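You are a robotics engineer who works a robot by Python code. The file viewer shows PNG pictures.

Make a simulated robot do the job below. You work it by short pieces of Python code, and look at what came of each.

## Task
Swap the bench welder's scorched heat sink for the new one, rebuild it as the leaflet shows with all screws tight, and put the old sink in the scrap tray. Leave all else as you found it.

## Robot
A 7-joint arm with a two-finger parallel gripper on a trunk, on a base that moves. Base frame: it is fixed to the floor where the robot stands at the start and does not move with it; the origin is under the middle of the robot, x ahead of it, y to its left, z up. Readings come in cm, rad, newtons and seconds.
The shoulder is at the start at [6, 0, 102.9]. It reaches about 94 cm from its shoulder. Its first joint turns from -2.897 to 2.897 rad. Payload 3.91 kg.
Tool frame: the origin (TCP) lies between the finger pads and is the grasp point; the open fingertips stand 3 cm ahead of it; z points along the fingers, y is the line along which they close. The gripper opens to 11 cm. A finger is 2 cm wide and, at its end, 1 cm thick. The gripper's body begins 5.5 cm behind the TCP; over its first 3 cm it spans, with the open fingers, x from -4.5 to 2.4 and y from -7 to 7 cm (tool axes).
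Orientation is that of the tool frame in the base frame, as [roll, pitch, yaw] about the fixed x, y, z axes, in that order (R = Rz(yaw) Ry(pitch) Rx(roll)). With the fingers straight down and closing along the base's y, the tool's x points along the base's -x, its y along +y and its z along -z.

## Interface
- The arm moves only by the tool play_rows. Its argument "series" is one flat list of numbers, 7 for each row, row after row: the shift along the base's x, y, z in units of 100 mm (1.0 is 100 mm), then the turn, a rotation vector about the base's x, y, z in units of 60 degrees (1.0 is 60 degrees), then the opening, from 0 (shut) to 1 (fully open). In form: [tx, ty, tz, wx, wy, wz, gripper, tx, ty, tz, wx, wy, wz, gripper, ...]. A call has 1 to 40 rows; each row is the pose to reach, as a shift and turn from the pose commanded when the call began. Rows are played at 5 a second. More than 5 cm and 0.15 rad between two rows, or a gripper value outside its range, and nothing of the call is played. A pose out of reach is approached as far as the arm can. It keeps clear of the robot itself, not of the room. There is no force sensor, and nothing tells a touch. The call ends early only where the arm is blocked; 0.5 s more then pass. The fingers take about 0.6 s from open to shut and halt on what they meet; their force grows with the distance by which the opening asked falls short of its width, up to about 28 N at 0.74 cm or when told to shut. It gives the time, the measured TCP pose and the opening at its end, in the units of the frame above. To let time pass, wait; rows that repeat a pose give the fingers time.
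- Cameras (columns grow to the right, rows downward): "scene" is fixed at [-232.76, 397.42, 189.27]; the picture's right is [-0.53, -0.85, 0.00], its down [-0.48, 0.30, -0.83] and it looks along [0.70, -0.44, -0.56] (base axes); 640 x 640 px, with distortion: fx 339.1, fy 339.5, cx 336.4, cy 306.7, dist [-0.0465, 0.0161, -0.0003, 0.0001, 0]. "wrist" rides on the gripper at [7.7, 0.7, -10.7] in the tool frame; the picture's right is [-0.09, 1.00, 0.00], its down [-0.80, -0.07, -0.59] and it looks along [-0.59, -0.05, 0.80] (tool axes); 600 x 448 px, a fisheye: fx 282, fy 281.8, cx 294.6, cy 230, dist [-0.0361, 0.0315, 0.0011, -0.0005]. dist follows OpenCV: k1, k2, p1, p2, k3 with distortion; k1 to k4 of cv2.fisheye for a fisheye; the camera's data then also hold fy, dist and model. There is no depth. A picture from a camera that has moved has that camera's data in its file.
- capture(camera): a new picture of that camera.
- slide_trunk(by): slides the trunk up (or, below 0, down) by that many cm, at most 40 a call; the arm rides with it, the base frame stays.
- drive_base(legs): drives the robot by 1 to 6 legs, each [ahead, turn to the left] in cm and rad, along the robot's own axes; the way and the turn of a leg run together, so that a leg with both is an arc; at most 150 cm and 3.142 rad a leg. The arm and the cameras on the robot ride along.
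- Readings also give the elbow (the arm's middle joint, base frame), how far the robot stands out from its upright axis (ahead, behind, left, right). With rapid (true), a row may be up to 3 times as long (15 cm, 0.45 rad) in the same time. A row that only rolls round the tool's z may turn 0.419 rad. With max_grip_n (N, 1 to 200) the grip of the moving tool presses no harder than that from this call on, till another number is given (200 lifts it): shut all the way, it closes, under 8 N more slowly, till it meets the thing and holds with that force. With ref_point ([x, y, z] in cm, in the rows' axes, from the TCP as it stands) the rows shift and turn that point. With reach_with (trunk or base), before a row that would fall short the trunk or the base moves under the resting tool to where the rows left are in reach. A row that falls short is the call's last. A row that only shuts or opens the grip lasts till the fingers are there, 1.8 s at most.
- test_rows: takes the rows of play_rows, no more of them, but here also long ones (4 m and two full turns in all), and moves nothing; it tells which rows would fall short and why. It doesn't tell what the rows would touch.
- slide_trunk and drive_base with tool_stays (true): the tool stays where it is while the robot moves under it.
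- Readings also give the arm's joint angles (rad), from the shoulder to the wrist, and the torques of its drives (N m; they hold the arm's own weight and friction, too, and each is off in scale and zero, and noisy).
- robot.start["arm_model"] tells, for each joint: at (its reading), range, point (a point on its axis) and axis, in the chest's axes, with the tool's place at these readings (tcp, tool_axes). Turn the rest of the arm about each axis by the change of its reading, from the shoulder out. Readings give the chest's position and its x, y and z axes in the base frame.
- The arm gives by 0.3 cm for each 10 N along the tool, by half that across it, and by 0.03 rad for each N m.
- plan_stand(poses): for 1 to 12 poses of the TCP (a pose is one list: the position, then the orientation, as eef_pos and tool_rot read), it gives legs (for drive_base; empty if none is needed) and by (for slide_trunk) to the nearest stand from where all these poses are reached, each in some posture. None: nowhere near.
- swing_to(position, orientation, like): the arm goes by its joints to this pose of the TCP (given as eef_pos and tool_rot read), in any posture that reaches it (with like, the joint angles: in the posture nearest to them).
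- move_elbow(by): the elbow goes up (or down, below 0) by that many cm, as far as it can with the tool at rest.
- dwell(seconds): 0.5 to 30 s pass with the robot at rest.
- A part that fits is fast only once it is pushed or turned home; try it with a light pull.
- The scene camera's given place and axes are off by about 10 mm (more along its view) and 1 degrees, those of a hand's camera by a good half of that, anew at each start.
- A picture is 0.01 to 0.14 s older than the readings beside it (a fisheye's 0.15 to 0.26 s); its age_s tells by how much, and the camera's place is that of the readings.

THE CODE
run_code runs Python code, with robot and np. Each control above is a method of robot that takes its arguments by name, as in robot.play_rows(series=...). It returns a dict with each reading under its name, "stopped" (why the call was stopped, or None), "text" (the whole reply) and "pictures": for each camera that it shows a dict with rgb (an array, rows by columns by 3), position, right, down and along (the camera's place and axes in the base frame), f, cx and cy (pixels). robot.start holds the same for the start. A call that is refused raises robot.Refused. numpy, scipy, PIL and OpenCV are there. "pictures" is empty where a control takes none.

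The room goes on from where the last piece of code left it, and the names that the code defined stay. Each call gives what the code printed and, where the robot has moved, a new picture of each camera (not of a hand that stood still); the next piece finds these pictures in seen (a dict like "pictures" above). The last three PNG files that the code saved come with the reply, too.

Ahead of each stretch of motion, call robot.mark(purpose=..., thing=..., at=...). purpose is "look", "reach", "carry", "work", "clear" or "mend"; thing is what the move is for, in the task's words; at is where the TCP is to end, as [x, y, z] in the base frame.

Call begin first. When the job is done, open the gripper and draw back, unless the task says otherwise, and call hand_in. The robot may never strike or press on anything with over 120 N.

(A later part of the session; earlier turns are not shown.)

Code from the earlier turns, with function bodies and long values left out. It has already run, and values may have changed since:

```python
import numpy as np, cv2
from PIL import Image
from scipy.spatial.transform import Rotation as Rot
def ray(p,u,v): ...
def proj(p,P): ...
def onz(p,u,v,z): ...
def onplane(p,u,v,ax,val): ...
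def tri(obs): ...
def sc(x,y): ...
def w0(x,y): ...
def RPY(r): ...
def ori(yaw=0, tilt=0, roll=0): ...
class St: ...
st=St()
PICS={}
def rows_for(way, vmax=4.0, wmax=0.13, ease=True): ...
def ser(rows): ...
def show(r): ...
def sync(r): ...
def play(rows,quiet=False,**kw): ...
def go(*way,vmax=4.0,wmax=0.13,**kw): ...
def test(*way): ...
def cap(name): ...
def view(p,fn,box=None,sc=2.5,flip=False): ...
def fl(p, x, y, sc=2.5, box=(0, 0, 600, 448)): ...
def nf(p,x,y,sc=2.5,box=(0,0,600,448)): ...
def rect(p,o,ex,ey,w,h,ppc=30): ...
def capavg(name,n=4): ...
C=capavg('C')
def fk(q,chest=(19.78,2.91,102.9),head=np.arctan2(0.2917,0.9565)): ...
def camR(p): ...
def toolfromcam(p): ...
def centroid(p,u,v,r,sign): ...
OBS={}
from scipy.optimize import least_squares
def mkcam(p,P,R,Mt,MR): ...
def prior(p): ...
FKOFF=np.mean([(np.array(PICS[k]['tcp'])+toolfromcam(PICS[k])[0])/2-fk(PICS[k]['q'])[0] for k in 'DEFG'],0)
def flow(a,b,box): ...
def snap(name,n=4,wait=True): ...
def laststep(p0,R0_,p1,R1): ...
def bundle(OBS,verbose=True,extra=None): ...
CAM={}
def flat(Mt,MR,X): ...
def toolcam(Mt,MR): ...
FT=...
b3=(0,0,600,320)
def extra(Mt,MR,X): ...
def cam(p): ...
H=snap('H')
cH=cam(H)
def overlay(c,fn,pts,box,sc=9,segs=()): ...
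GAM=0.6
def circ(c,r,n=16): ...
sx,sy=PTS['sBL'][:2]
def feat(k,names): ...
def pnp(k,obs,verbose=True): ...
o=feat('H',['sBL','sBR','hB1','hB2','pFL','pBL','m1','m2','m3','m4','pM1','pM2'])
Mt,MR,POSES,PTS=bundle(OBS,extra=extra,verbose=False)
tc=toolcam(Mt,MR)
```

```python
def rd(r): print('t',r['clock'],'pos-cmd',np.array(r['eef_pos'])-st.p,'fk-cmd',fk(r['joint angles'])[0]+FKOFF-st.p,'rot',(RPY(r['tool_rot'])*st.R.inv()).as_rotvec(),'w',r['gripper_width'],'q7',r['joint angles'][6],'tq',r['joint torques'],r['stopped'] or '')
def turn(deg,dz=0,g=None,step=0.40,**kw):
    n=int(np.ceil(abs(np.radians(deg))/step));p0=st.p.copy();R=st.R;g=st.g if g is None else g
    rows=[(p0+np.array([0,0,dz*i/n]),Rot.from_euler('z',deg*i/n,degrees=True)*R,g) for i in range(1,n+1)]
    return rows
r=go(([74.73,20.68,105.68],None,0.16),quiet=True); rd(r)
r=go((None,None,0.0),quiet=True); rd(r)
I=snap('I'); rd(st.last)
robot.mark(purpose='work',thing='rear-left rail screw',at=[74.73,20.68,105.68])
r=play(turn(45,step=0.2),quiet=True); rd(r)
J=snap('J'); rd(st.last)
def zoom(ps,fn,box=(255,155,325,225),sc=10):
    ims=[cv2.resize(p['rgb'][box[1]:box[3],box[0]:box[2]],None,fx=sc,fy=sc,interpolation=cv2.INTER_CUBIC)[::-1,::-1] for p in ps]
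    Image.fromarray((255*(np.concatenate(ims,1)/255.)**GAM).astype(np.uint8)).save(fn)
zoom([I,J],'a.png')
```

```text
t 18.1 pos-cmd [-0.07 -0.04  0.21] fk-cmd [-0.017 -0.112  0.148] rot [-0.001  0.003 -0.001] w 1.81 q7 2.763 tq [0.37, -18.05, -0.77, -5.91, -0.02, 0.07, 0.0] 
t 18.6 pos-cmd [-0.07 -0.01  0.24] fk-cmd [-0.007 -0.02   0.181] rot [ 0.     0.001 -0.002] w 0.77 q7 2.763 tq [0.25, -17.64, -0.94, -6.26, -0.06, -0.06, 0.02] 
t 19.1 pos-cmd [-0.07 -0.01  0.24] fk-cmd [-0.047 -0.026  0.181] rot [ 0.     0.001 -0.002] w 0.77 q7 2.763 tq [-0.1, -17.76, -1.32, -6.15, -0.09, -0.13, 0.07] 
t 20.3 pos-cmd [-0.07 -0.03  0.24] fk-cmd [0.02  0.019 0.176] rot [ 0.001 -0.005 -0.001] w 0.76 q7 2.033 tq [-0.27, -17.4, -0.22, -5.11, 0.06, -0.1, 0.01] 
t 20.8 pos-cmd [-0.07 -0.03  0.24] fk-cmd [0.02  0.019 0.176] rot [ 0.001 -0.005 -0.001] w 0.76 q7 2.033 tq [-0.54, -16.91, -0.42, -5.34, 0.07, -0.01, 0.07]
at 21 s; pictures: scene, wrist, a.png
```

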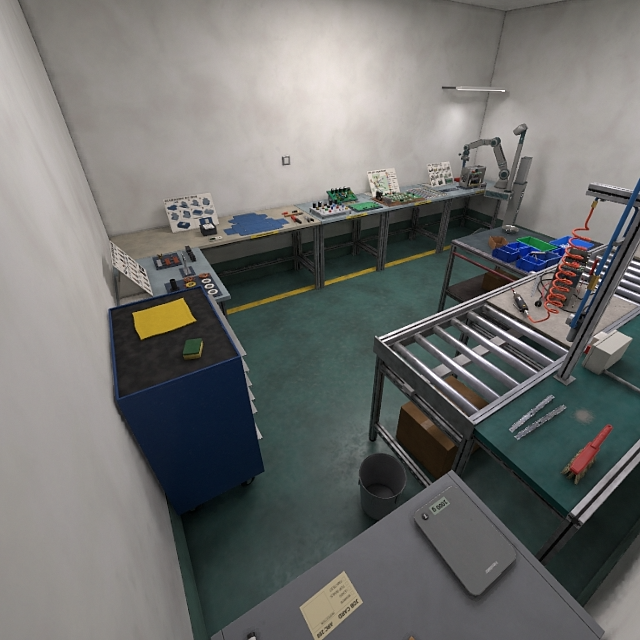

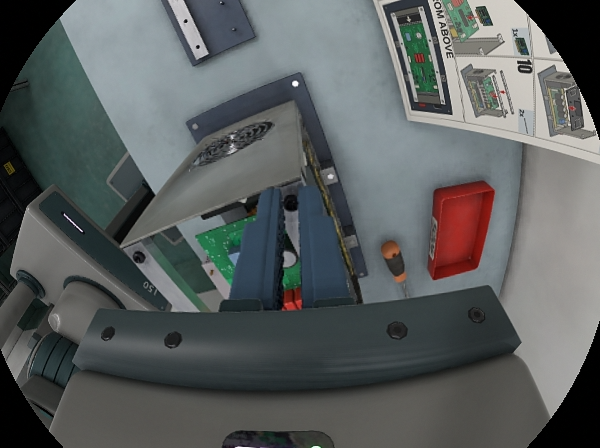

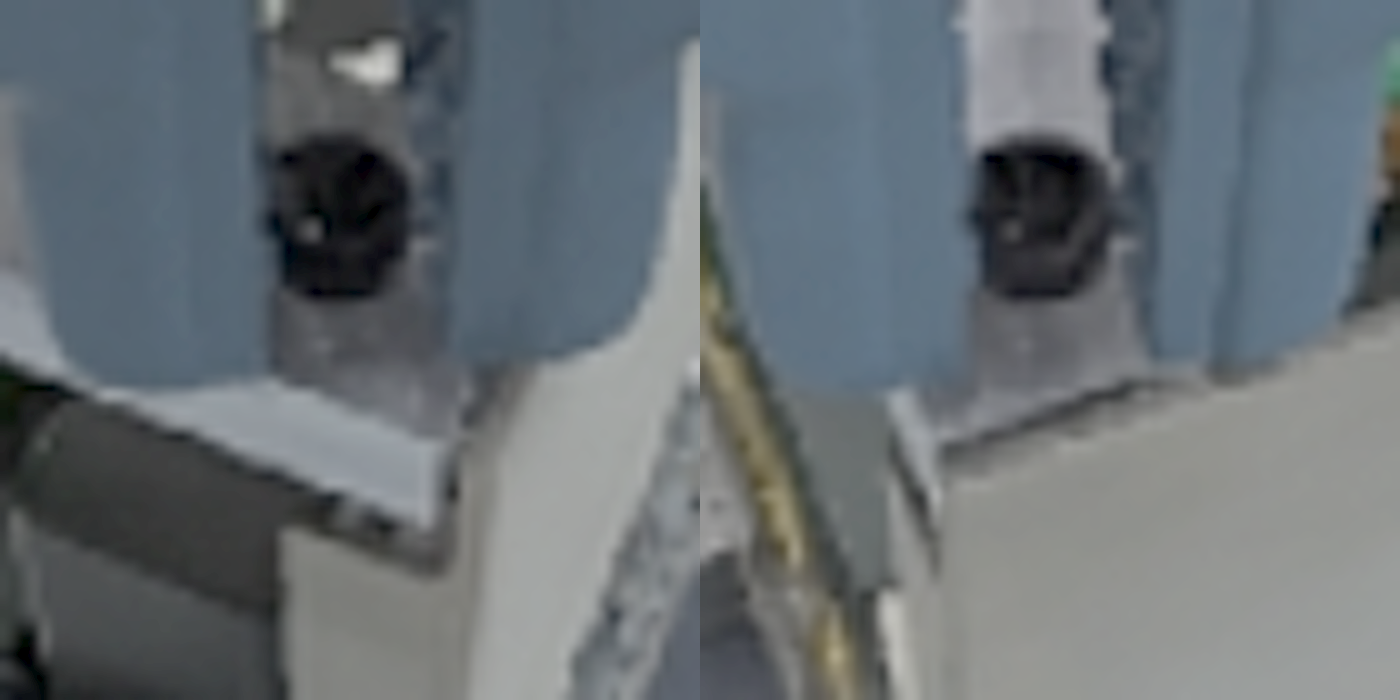

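```python
r=play(turn(270,dz=0.15),quiet=True); rd(r)
K=snap('K'); rd(st.last); print(st.last['text'])
zoom([I,J,K],'a.png',sc=8)
```

```text
t 23.7 pos-cmd [-0.15 -0.04  0.14] fk-cmd [-0.056  0.019  0.04 ] rot [-0.002  0.004  0.002] w 0.76 q7 -2.377 tq [0.17, -19.05, 2.55, -6.71, 0.05, -0.2, 0.02] 
t 24.2 pos-cmd [-0.15 -0.04  0.14] fk-cmd [-0.056  0.019  0.04 ] rot [-0.002  0.004 -0.   ] w 0.76 q7 -2.375 tq [-0.41, -19.52, 1.96, -7.1, 0.0, -0.14, 0.1] 
clock: 24.2
eef_pos: [74.58, 20.64, 105.97]
tool_rot: [3.139, 0.003, -0.262]
gripper_width: 0.76
joint angles: [0.374, 0.44, 0.538, 1.573, -0.236, 1.201, -2.375]
joint torques: [-0.41, -19.52, 1.96, -7.1, 0.0, -0.14, 0.1]
elbow: [44.33, 5.19, 135.96]
trunk travel left (down, up): [-47.4, 13.6]
robot x, y, heading: [19.66, 2.94, 0.29]
stands out: [66.7, 25.1, 25.8, 25.8]
chest position: [19.76, 2.89, 102.91]
chest axes: [[0.9565, 0.2917, 0.0], [-0.2917, 0.9565, 0.0], [0.0, 0.0, 1.0]]
at 24 s; pictures: scene, wrist, a.png
```

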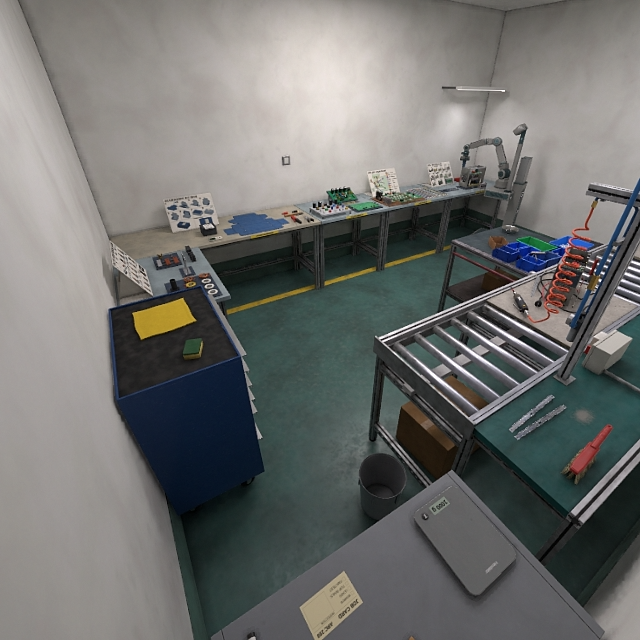

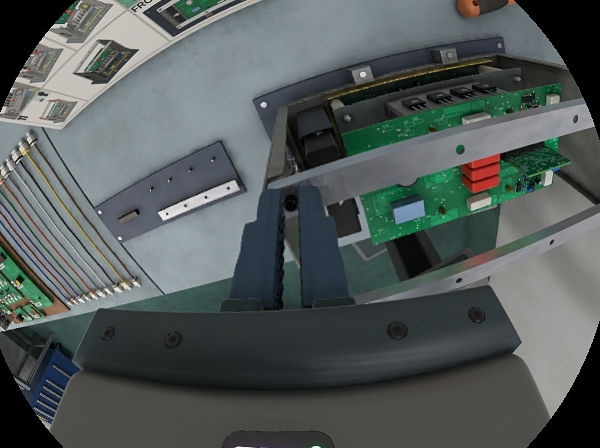

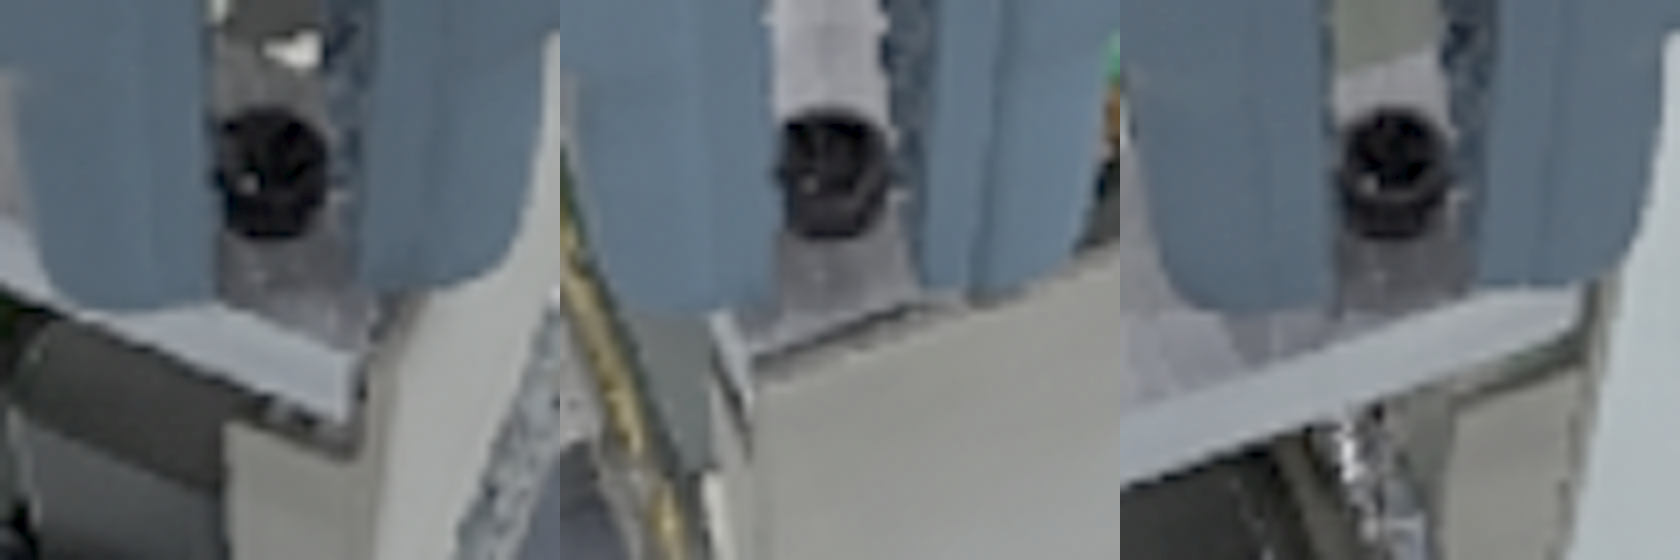

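```python
st.yaw=165.
def rollrows(p0,p1,y0,y1,g,step=0.41):
    n=int(np.ceil(abs(np.radians(y1-y0))/step));p0=np.array(p0,float);p1=np.array(p1,float)
    return [(p0+(p1-p0)*i/n,ori(y0+(y1-y0)*i/n),g) for i in range(1,n+1)]
def zest(r): return (3*(fk(r['joint angles'])[0]+FKOFF)+np.array(r['eef_pos']))/4
GO=0.155
def stroke(xy,zg,ze,y0,y1):
    pg=np.array([xy[0],xy[1],zg]);pe=np.array([xy[0],xy[1],ze])
    rows=[(st.p.copy(),st.R,GO)]+rollrows(st.p,pg,st.yaw,y0,GO)+[(pg,ori(y0),GO),(pg,ori(y0),0.0)]+rollrows(pg,pe,y0,y1,0.0)
    r=play(rows,quiet=True);st.yaw=y1;rd(r);return r
xy=(74.74,20.67);turns=315/360
r=stroke(xy,105.85,106.12,-170,190);turns+=1
K2=snap('K2');rd(st.last)
r=stroke(xy,105.92,106.2,-170,190);turns+=1
K3=snap('K3');rd(st.last)
zoom([K,K2,K3],'a.png',sc=8)
```

```text
t 32.4 pos-cmd [-0.06  0.04 -0.06] fk-cmd [-0.075 -0.023 -0.156] rot [-0.006  0.001  0.005] w 0.77 q7 -2.831 tq [0.1, -22.54, 2.55, -9.56, -0.06, -0.37, 0.08] 
t 32.9 pos-cmd [-0.06  0.04 -0.06] fk-cmd [-0.049  0.072 -0.09 ] rot [-0.006  0.001  0.   ] w 0.77 q7 -2.827 tq [-0.41, -23.0, 2.27, -9.46, -0.03, -0.38, 0.1] 
t 41.2 pos-cmd [ 0.02  0.01 -0.12] fk-cmd [-0.041  0.017 -0.088] rot [-0.002  0.003  0.008] w 0.76 q7 -2.85 tq [0.83, -22.78, 1.72, -8.8, -0.25, 0.12, 0.03] 
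t 41.7 pos-cmd [ 0.02  0.01 -0.12] fk-cmd [-0.011 -0.07  -0.103] rot [0.    0.003 0.006] w 0.76 q7 -2.848 tq [0.39, -23.49, 1.4, -8.63, -0.31, 0.2, 0.06]
at 42 s; pictures: scene, wrist, a.png
```

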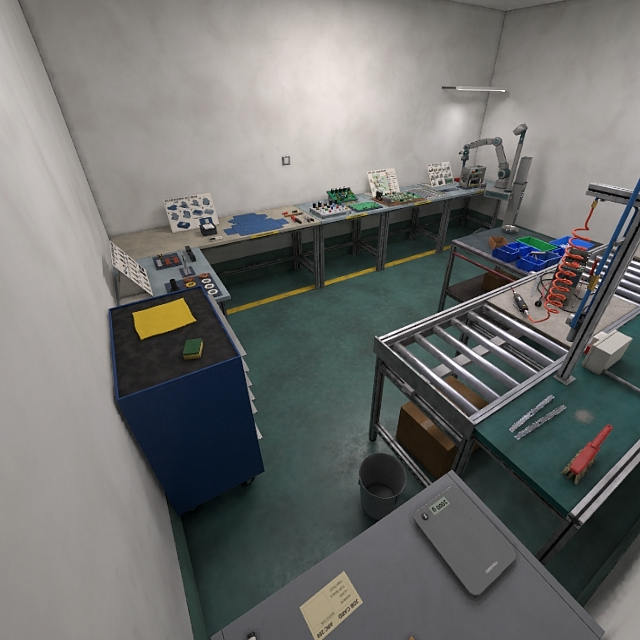

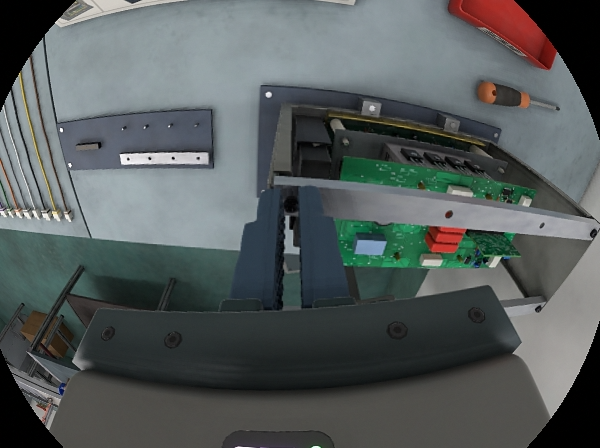

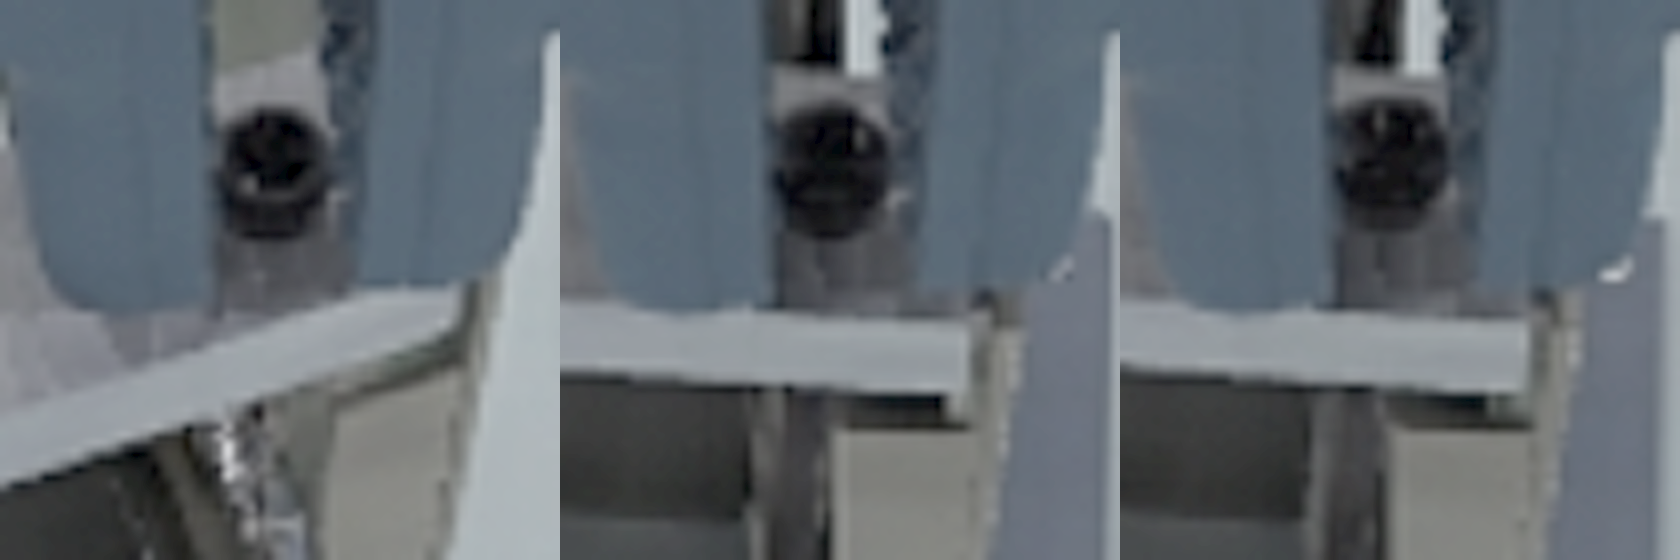

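```python
ps=[]
for i in range(3):
    zg=105.79+0.07*turns
    r=stroke(xy,zg,zg+0.27,-170,190);turns+=1
    ps.append(snap('K%d'%(4+i)));rd(st.last)
    tq=(r['joint torques'][1]+st.last['joint torques'][1])/2
    print('turns',turns,'tq2',tq)
    if tq>-21.3: break
zoom([K3]+ps,'a.png',sc=6)
```

```text
t 49.6 pos-cmd [-0.01  -0.09  -0.121] fk-cmd [-0.02   0.059 -0.192] rot [-0.004  0.001  0.005] w 0.7 q7 -2.836 tq [0.28, -22.31, 2.51, -9.4, -0.1, -0.24, 0.08] 
t 50.1 pos-cmd [-0.02  -0.09  -0.121] fk-cmd [ 0.009 -0.028 -0.206] rot [-0.006  0.     0.002] w 0.7 q7 -2.833 tq [-0.45, -22.43, 2.02, -9.69, -0.07, -0.29, 0.11] 
turns 3.875 tq2 -22.369999999999997
t 58.4 pos-cmd [-0.06   0.05  -0.081] fk-cmd [-0.032 -0.025 -0.083] rot [-0.005  0.002  0.003] w 0.7 q7 -2.847 tq [-0.23, -23.45, 2.05, -9.37, -0.08, -0.26, 0.07] 
t 58.9 pos-cmd [-0.06   0.05  -0.081] fk-cmd [-0.109  0.018 -0.157] rot [-0.005  0.002  0.002] w 0.7 q7 -2.845 tq [-0.41, -22.58, 2.08, -9.84, -0.09, -0.25, 0.07] 
turns 4.875 tq2 -23.015
t 67.2 pos-cmd [ 0.03  -0.06   0.109] fk-cmd [-0.018  0.108 -0.016] rot [-0.008  0.003  0.001] w 0.7 q7 -2.833 tq [-0.11, -19.72, 1.86, -6.91, 0.02, -0.17, 0.08] 
t 67.7 pos-cmd [ 0.02  -0.07   0.089] fk-cmd [ 0.011  0.021 -0.031] rot [-0.008  0.003 -0.001] w 0.7 q7 -2.831 tq [-0.05, -19.88, 2.0, -7.25, -0.03, -0.07, 0.1] 
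turns 5.875 tq2 -19.799999999999997
at 68 s; pictures: scene, wrist, a.png
```

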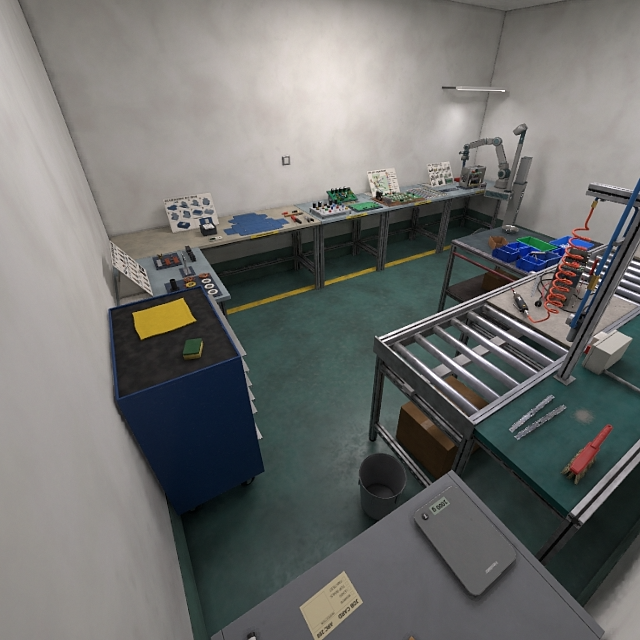

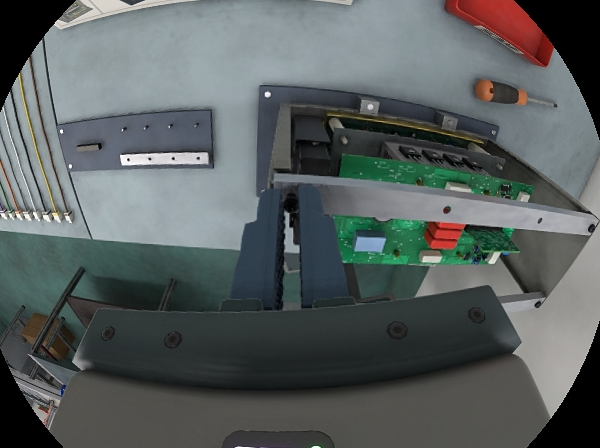

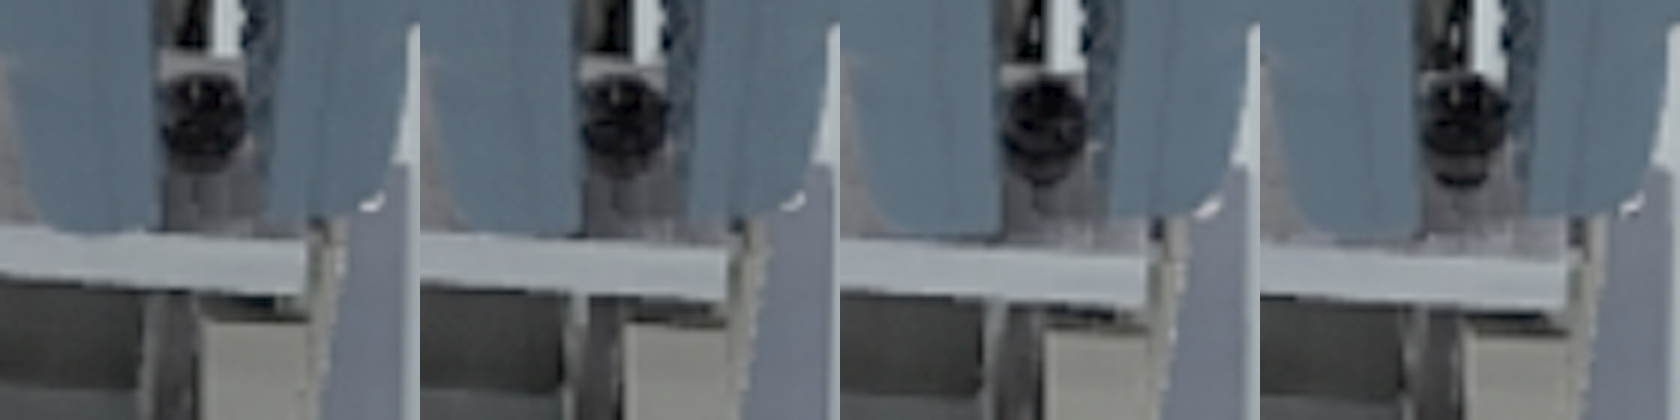

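```python
def smooth(way,v=4.0,w=0.14,g=None):
    # rows along a rounded path through the waypoints (pos,yaw[,grip[,tilt]]), yaw in degrees, unwrapped
    W=[np.array([*st.p,st.yaw,st.g,getattr(st,'tilt',0.)])]
    for x in way: W.append(np.array([*x[0],x[1],x[2] if len(x)>2 and x[2] is not None else W[-1][4],x[3] if len(x)>3 else 0.],float))
    W=np.array(W)
    def cost(a,b): return max(np.linalg.norm(b[:3]-a[:3])/v,np.hypot(np.radians(b[3]-a[3]),np.radians(b[5]-a[5]))/w,1e-6)
    # round the corners
    pts=[W[0]]
    for i in range(1,len(W)-1):
        a,b,c=W[i-1],W[i],W[i+1]
        fa=min(0.4,2.5/max(np.linalg.norm(b[:3]-a[:3]),1e-6));fc=min(0.4,2.5/max(np.linalg.norm(c[:3]-b[:3]),1e-6))
        s0=b+(a-b)*fa;s1=b+(c-b)*fc
        for t in np.linspace(0,1,7): pts.append((1-t)**2*s0+2*t*(1-t)*b+t*t*s1)
    pts.append(W[-1]);pts=np.array(pts)
    T=np.concatenate([[0],np.cumsum([cost(pts[i],pts[i+1]) for i in range(len(pts)-1)])])
    n=int(np.ceil(T[-1]+1.0)); wts=np.ones(n)
    if n>=3: wts[0]=0.55; wts[-1]=0.45
    t=np.cumsum(wts)/wts.sum()*T[-1]
    Z=np.stack([np.interp(t,T,pts[:,j]) for j in range(6)],1)
    return [(z[:3],ori(z[3],z[5]),z[4]) for z in Z],W[-1]
def move(*way,v=4.0,w=0.14,pre=(),quiet=False,**kw):
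    if pre:
        sv=(st.p,st.g); st.p,st.g=pre[-1][0],pre[-1][2]
    rows,e=smooth(way,v,w)
    if pre: st.p,st.g=sv
    r=play(list(pre)+rows,quiet=True,**kw); st.yaw=e[3]; st.tilt=e[5]
    if not quiet: rd(r); print('   q',r['joint angles'],'elbow',r['elbow'],'chest z',r['chest position'][2])
    return r
def line(P,step=0.5,g=None):
    P=np.array(P,float);n=int(max(1,np.ceil(np.linalg.norm(P-st.p)/step)));g=st.g if g is None else g
    return [(st.p+(P-st.p)*i/n,st.R,g) for i in range(1,n+1)]
robot.mark(purpose='carry',thing='rear-left rail screw, to the holder bar',at=[67.2,33.25,82.8])
r=move(([74.7,21.5,110],180),([69,33.3,107],110),([67.2,33.25,86.0],10),pre=line(st.p+[0,0,1.5],0.75))
L=snap('L'); cL=cam(L)
overlay(cL,'a.png',[PTS['m1'],PTS['m2']],(230,120,350,230),9)
```

```text
t 73.3 pos-cmd [ 0.   -0.01  0.04] fk-cmd [ 0.025 -0.074  0.011] rot [ 0.001 -0.003  0.002] w 0.7 q7 0.326 tq [0.19, -22.34, -0.06, -5.34, -0.03, -0.06, 0.01] 
   q [-0.4, 0.634, -0.126, 1.829, 0.117, 0.682, 0.326] elbow [45.1, 20.45, 131.28] chest z 102.82
at 74 s; pictures: scene, wrist, a.png
```

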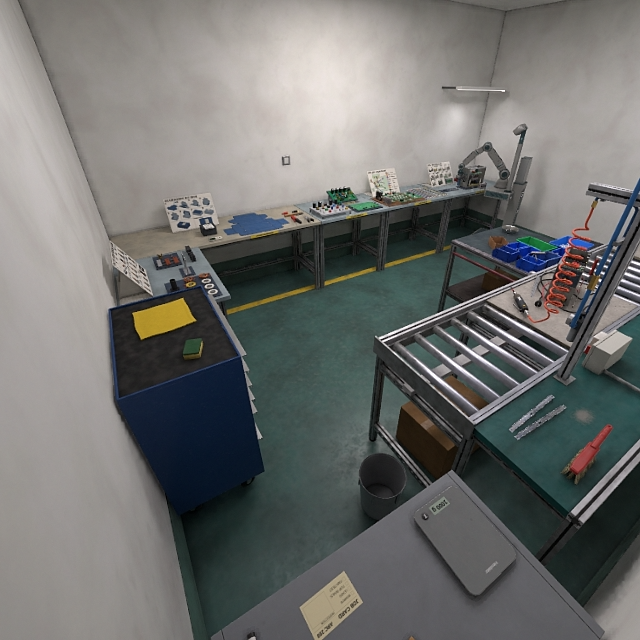

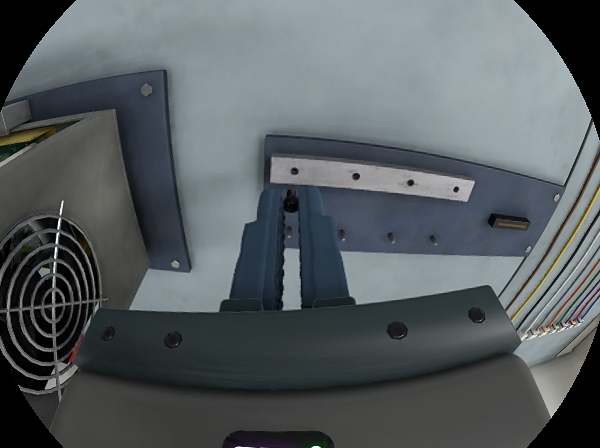

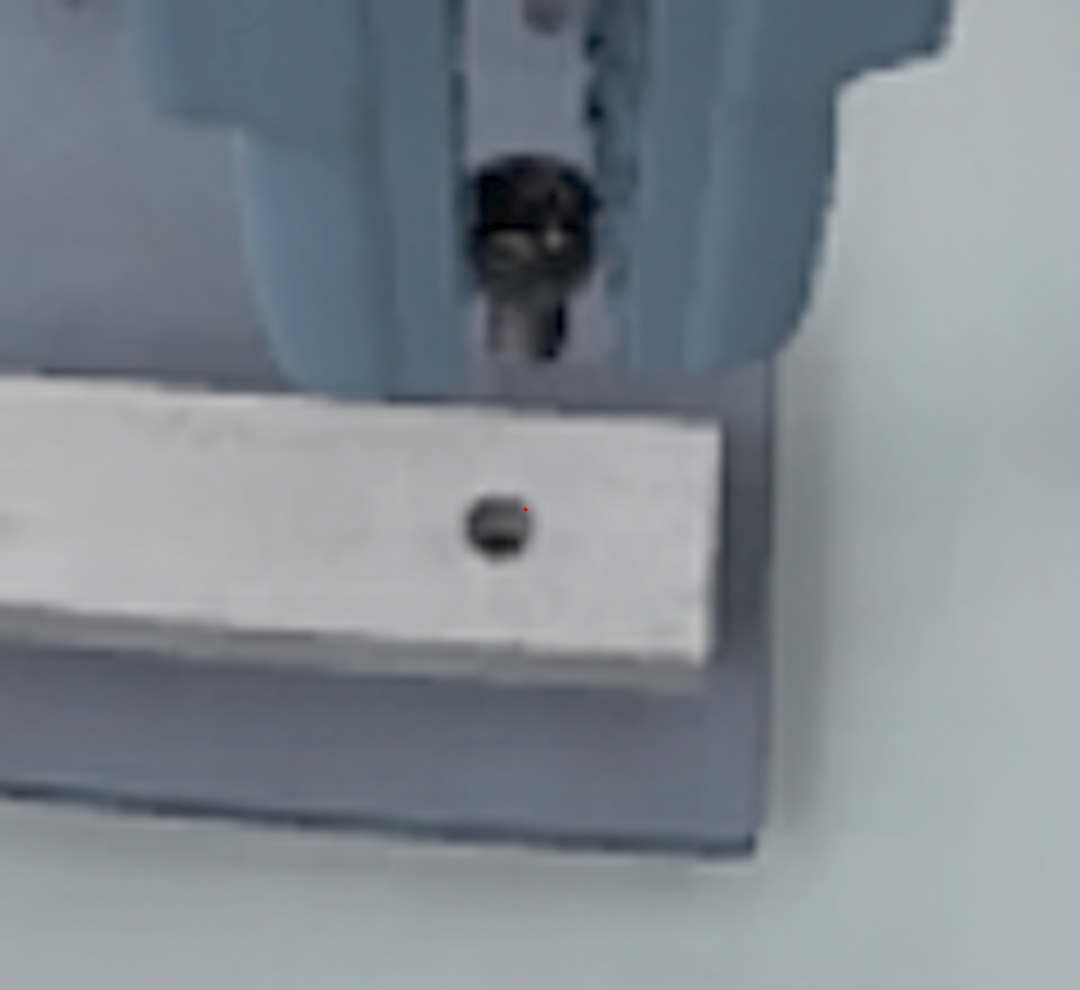

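```python
_prior=prior
def prior(p):
    P1,R1=np.array(p['tcp']),RPY(p['rot']);P2,R2=toolfromcam(p)
    if p.get('q') is not None:
        cz=p['chest'][2] if p.get('chest') is not None else 102.9
        P3,R3=fk(p['q'],(19.78,2.91,cz)); P3=P3+FKOFF
        return (P1+P2+2*P3)/4,Rot.concatenate([R1,R2,R3]).mean([1,1,2]),0.05,0.0012
    return (P1+P2)/2,Rot.concatenate([R1,R2]).mean(),0.08,0.002
def addobs(k,names,guess={}):
    o=feat(k,names); 
    for n,uv in o.items(): OBS[n][k]=uv
    return o
p=L
for nm,uv,r_,sg in [('m1',(294,171),5,-1),('m2',(356,176),5,-1),('m3',(410,183),4.5,-1),('m4',(456,190),4,-1),('pFL',(146,89),7,1),('pBL',(174,265),5.5,1),('pM2',(556,198),4,1),('pM1',(528,250),3.5,1)]:
    OBS[nm]['L']=centroid(p,*uv,r_,sg)
print(addobs('K3',['pBL','m1','m2','m3','m4','pM1','pM2','hB1','hB2']))
print(addobs('J',['pBL','pFL','m1','sFL']))
Mt,MR,POSES,PTS=bundle(OBS,extra=extra); tc=toolcam(Mt,MR)
P,R=POSES['L'];print('L',P,P-L['cp'],(R*L['cR'].inv()).as_rotvec())
def screwmodel(x,y,zt,Lg=1.0): return [circ([x,y,zt],0.39),circ([x,y,zt+0.31],0.39),circ([x,y,zt+0.31+Lg],0.2)]
tL=dict(tc);tL['rgb']=L['rgb']
overlay(tL,'a.png',screwmodel(0,0,2.6),(265,160,320,225),16)
```

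```text
{'pBL': (np.float64(268.21447465790106), np.float64(94.25228236294579)), 'm1': (np.float64(197.85262251560596), np.float64(157.86736743919067)), 'm2': (np.float64(172.8640776699029), np.float64(157.8714184229221)), 'm3': (np.float64(149.2045216297435), np.float64(158.0032147599413)), 'm4': (np.float64(127.80033583187632), np.float64(158.69526719407273)), 'pM1': (np.float64(60.93829255499676), np.float64(129.59256116750484)), 'pM2': (np.float64(69.48099136480879), np.float64(164.6078277447572)), 'hB1': (np.float64(448.5896655028081), np.float64(214.01242236024842)), 'hB2': (np.float64(541.6125823175004), np.float64(225.08070617906682))}
{'pBL': (np.float64(294.71362147571466), np.float64(83.2211761607716)), 'pFL': (np.float64(194.55921476078097), np.float64(126.05234928127014)), 'm1': (np.float64(197.4065701655543), np.float64(46.5240877177776)), 'sFL': (np.float64(138.54794707873236), np.float64(256.85398789784966))}
mount [ 7.369  0.817 -9.476] [-0.351  0.099  1.235 -0.008  0.004  0.008] sd [0.033 0.032 0.041 0.001 0.001 0.003] cost 58.05861067371326 236
A [ 0.033  0.018 -0.091 -0.003  0.004  0.     0.064] rms 0.19 [('pM1', array([ 0. , -0.8]))]
B [-0.012  0.019  0.1    0.001  0.     0.     0.024] rms 0.27 [('cap', array([-1.3, -0.1]))]
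C [-0.004  0.034 -0.014  0.     0.     0.     0.007] rms 0.22 []
D [-0.163 -0.004  0.074  0.001 -0.002  0.     0.032] rms 0.28 [('ls', array([1.2, 0.5]))]
E [ 0.074  0.017 -0.063  0.     0.     0.     0.008] rms 0.23 []
F [-0.053  0.002  0.045  0.001  0.    -0.     0.296] rms 0.27 [('lc', array([-0.5, -1. ]))]
G [-0.023  0.014 -0.077  0.     0.001  0.     0.308] rms 0.13 []
G2 [ 0.006  0.006 -0.087 -0.     0.    -0.001  0.1  ] rms 0.11 []
H [ 0.035 -0.014  0.022 -0.    -0.001 -0.001  0.1  ] rms 0.09 []
J [-0.027 -0.008  0.021 -0.     0.     0.     0.1  ] rms 0.06 []
K3 [ 0.035 -0.019 -0.004 -0.    -0.     0.001  0.1  ] rms 0.08 []
L [ 0.022 -0.053  0.033 -0.    -0.    -0.     0.1  ] rms 0.13 []
sBL [ 74.706  20.66  102.858] [0.029 0.027 0.053]
sFL [ 63.786  20.619 102.849] [0.037 0.035 0.054]
sBR [ 74.846  -8.653 102.855] [0.092 0.097 0.058]
sFR [ 63.902  -8.659 102.851] [0.095 0.106 0.06 ]
hB1 [ 74.744  11.018 102.731] [0.042 0.043 0.055]
hB2 [ 74.792   1.072 102.731] [0.065 0.076 0.059]
hF1 [ 63.808  10.983 102.723] [0.05  0.047 0.059]
hF2 [ 63.876   1.051 102.721] [0.072 0.071 0.063]
pFL [61.915 23.736 78.876] [0.038 0.044 0.095]
pBL [76.467 23.768 78.871] [0.034 0.033 0.096]
pFR [ 62.094 -11.767  78.878] [0.127 0.105 0.099]
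m1 [67.165 33.392 79.218] [0.038 0.045 0.094]
m2 [67.145 37.382 79.214] [0.046 0.055 0.099]
m3 [67.142 41.36  79.212] [0.054 0.065 0.1  ]
m4 [67.116 45.343 79.224] [0.063 0.073 0.095]
cap [71.257 13.016 97.797] [0.053 0.046 0.087]
pM1 [72.822 59.12  78.742] [0.1   0.114 0.112]
pM2 [66.244 59.096 78.707] [0.095 0.12  0.11 ]
nL [55.281  3.969 85.369] [0.081 0.089 0.163]
nR [54.794 -4.004 85.331] [0.1   0.124 0.183]
l9 [98.202 30.717 93.342] [0.128 0.071 0.098]
l10 [98.347 22.318 93.327] [0.111 0.081 0.107]
lc [89.708 14.326 78.122] [0.1   0.111 0.227]
lr [91.922 23.117 82.129] [0.11  0.073 0.173]
ls [91.273 16.859 81.075] [0.115 0.096 0.202]
l8 [98.055 38.806 93.524] [0.158 0.069 0.09 ]
l3 [102.464  38.757 101.078] [0.145 0.083 0.073]
L [67.244 33.179 86.03 ] [ 0.044 -0.071  0.03 ] [ 0.001 -0.003  0.003]
at 74 s; pictures: a.png
```

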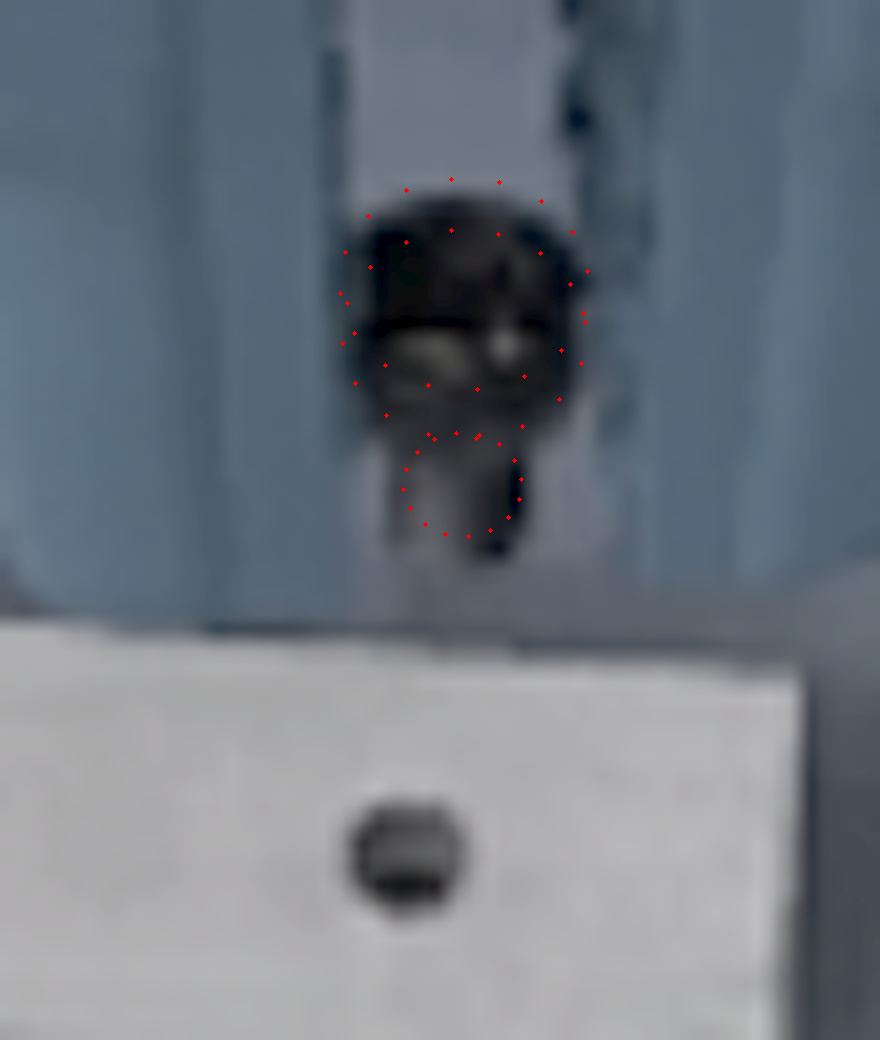

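```python
r=play(line([67.13,33.45,83.6],1.0),quiet=True)
M=snap('M'); rd(st.last)
P,R=pnp('M',feat('M',['m2','m3','m4','pFL','pBL','pM1','pM2']))
print('tip',P+R.apply([0,-0.01,4.1]),PTS['m1'])
tM=dict(tc);tM['rgb']=M['rgb']
overlay(tM,'a.png',screwmodel(0,0,2.7,1.1)+[R.inv().apply(circ(PTS['m1'],0.23)-P)],(265,160,320,225),16)
```

```text
t 75.3 pos-cmd [-0.02  0.01  0.04] fk-cmd [-0.039 -0.04  -0.026] rot [ 0.002 -0.003  0.005] w 0.7 q7 0.325 tq [-0.4, -23.11, -0.39, -5.23, -0.01, -0.03, 0.09] 
M tcp [67.144 33.452 83.637] -cmd [0.014 0.002 0.037] [-0.003 -0.001  0.002] res {'m2': [-0.0, 0.1], 'm3': [0.0, 0.2], 'm4': [0.6, 0.2], 'pFL': [-0.1, -0.1], 'pBL': [0.0, -0.0], 'pM1': [-0.6, -0.2], 'pM2': [-0.1, -0.1]}
tip [67.151 33.432 79.537] [67.165 33.392 79.218]
at 75 s; pictures: scene, wrist, a.png
```

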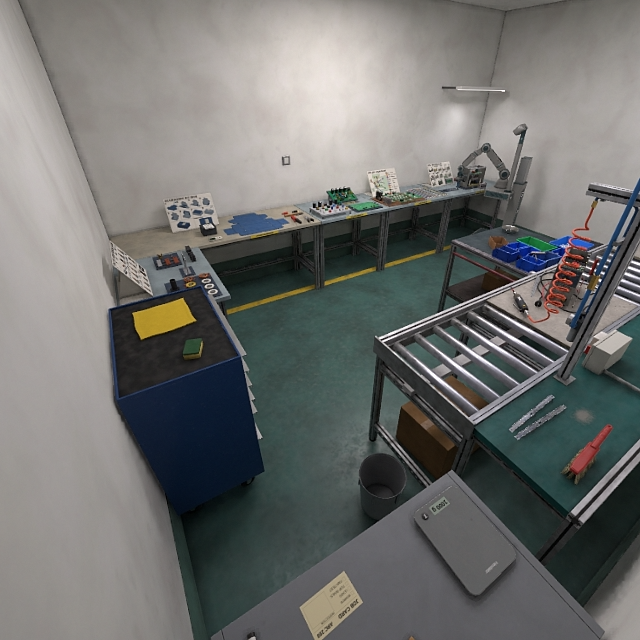

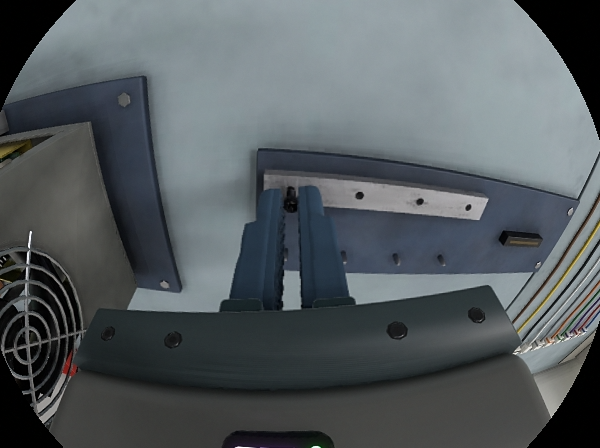

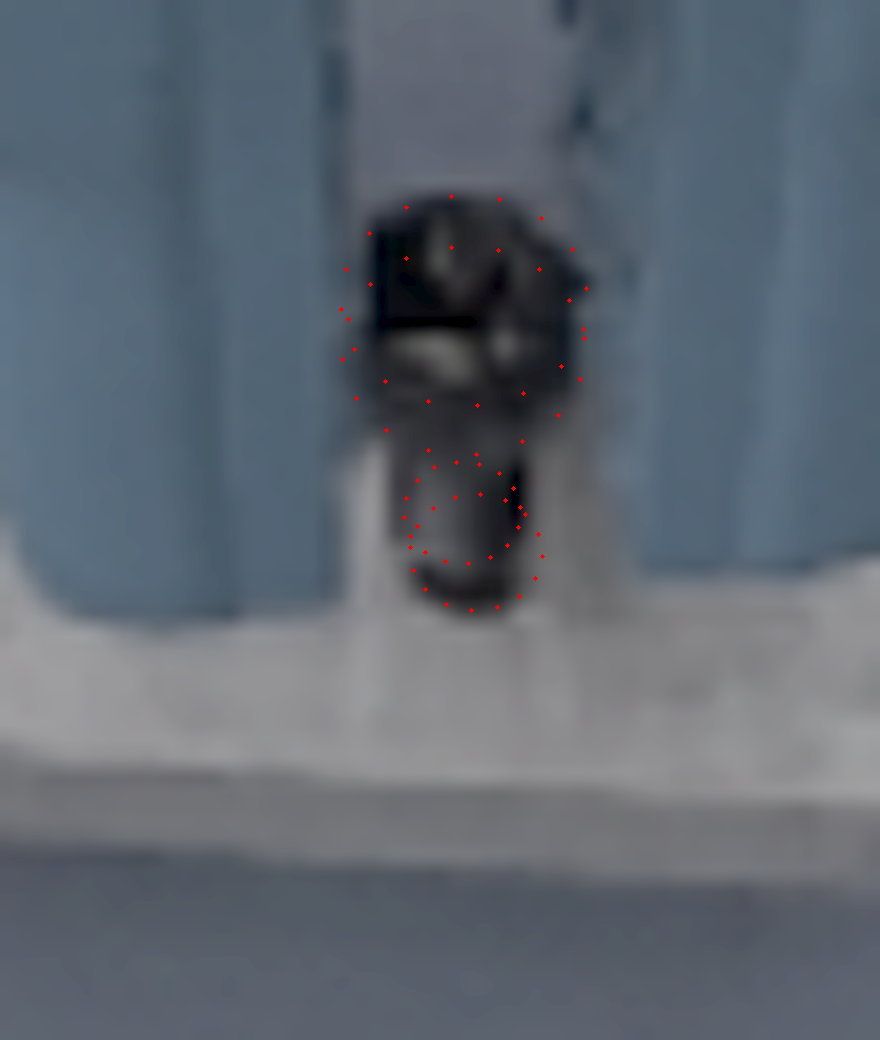

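```python
r=play(line([67.14,33.42,82.85],0.25),quiet=True); rd(r)
N=snap('N'); rd(st.last)
zoom([M,N],'a.png')
```

```text
t 76.3 pos-cmd [-0.08  0.01  0.24] fk-cmd [-0.083  0.057  0.008] rot [-0.    -0.001  0.005] w 0.7 q7 0.323 tq [-0.34, -22.85, -0.12, -5.34, 0.0, -0.08, 0.07] 
t 76.8 pos-cmd [-0.08  0.01  0.24] fk-cmd [-0.072  0.037  0.008] rot [-0.    -0.001  0.005] w 0.7 q7 0.323 tq [-0.47, -23.62, -0.12, -5.24, 0.07, -0.12, 0.05]
at 77 s; pictures: scene, wrist, a.png
```

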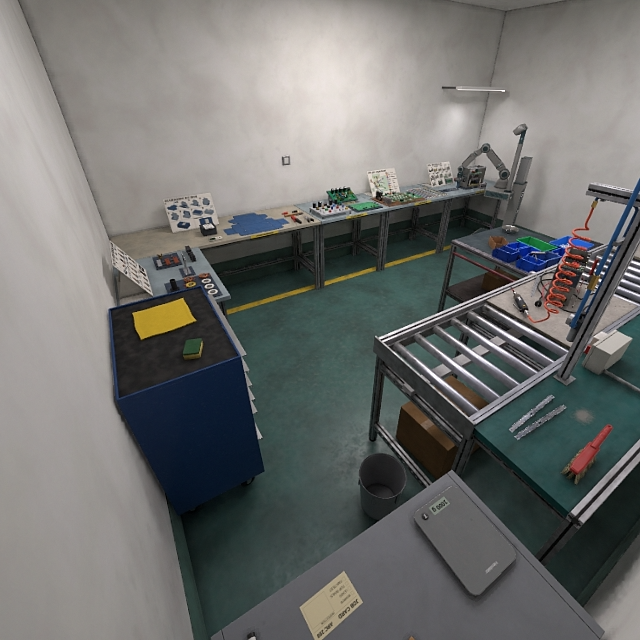

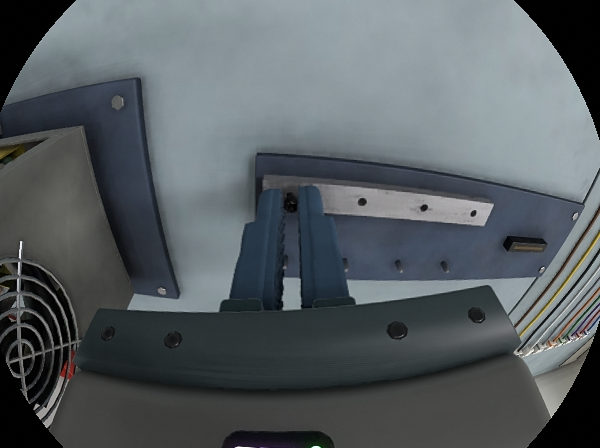

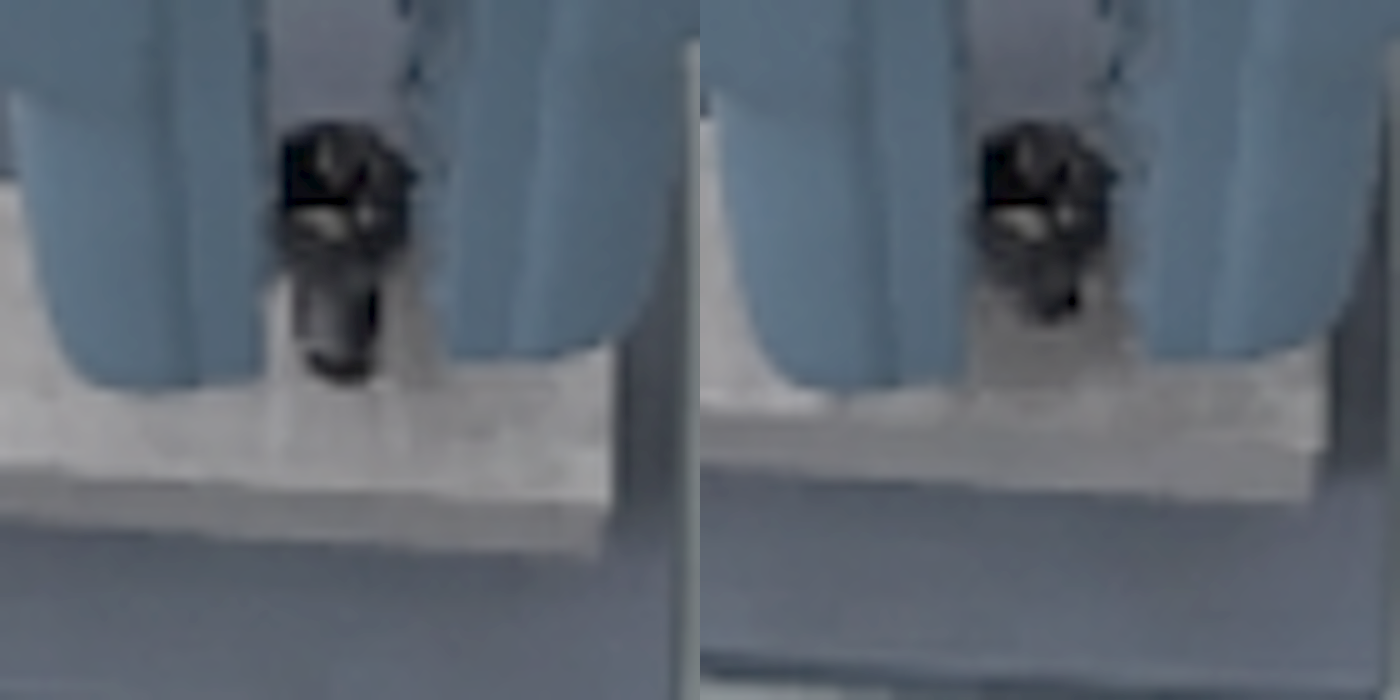

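```python
r=play(line([67.14,33.42,82.6],0.25),quiet=True); rd(r)
robot.mark(purpose='clear',thing='rear-left rail screw',at=[67.14,33.42,85])
r=play([(st.p.copy(),st.R,GO)]+line(st.p+[0,0,2.0],1.0,GO),quiet=True); rd(r)
O=snap('O'); P,R=pnp('O',feat('O',['m2','m3','m4','pFL','pBL','pM1','pM2']))
m=PTS['m1']
overlay(CAM['O'],'a.png',[circ(m,0.23),circ(m+[0,0,0.5],0.39),circ(m+[0,0,0.8],0.39)],(265,150,320,215),16)
```

```text
t 77.3 pos-cmd [-0.05  0.03  0.33] fk-cmd [-0.045  0.074  0.208] rot [-0.    -0.003  0.005] w 0.7 q7 0.323 tq [-0.16, -20.91, -0.07, -4.82, 0.05, -0.27, 0.06] 
t 78.6 pos-cmd [-0.17  0.    0.11] fk-cmd [-0.125 -0.057 -0.063] rot [-0.    -0.003  0.005] w 1.75 q7 0.328 tq [0.07, -22.86, -0.45, -5.23, -0.08, 0.03, 0.11] 
O tcp [67.101 33.418 84.636] -cmd [-0.039 -0.002  0.036] [-0.001 -0.002  0.004] res {'m2': [0.0, 0.0], 'm3': [0.0, 0.1], 'm4': [0.2, 0.1], 'pFL': [-0.0, -0.1], 'pBL': [-0.0, 0.0], 'pM1': [-1.0, -0.2], 'pM2': [0.1, -0.1]}
at 79 s; pictures: scene, wrist, a.png
```

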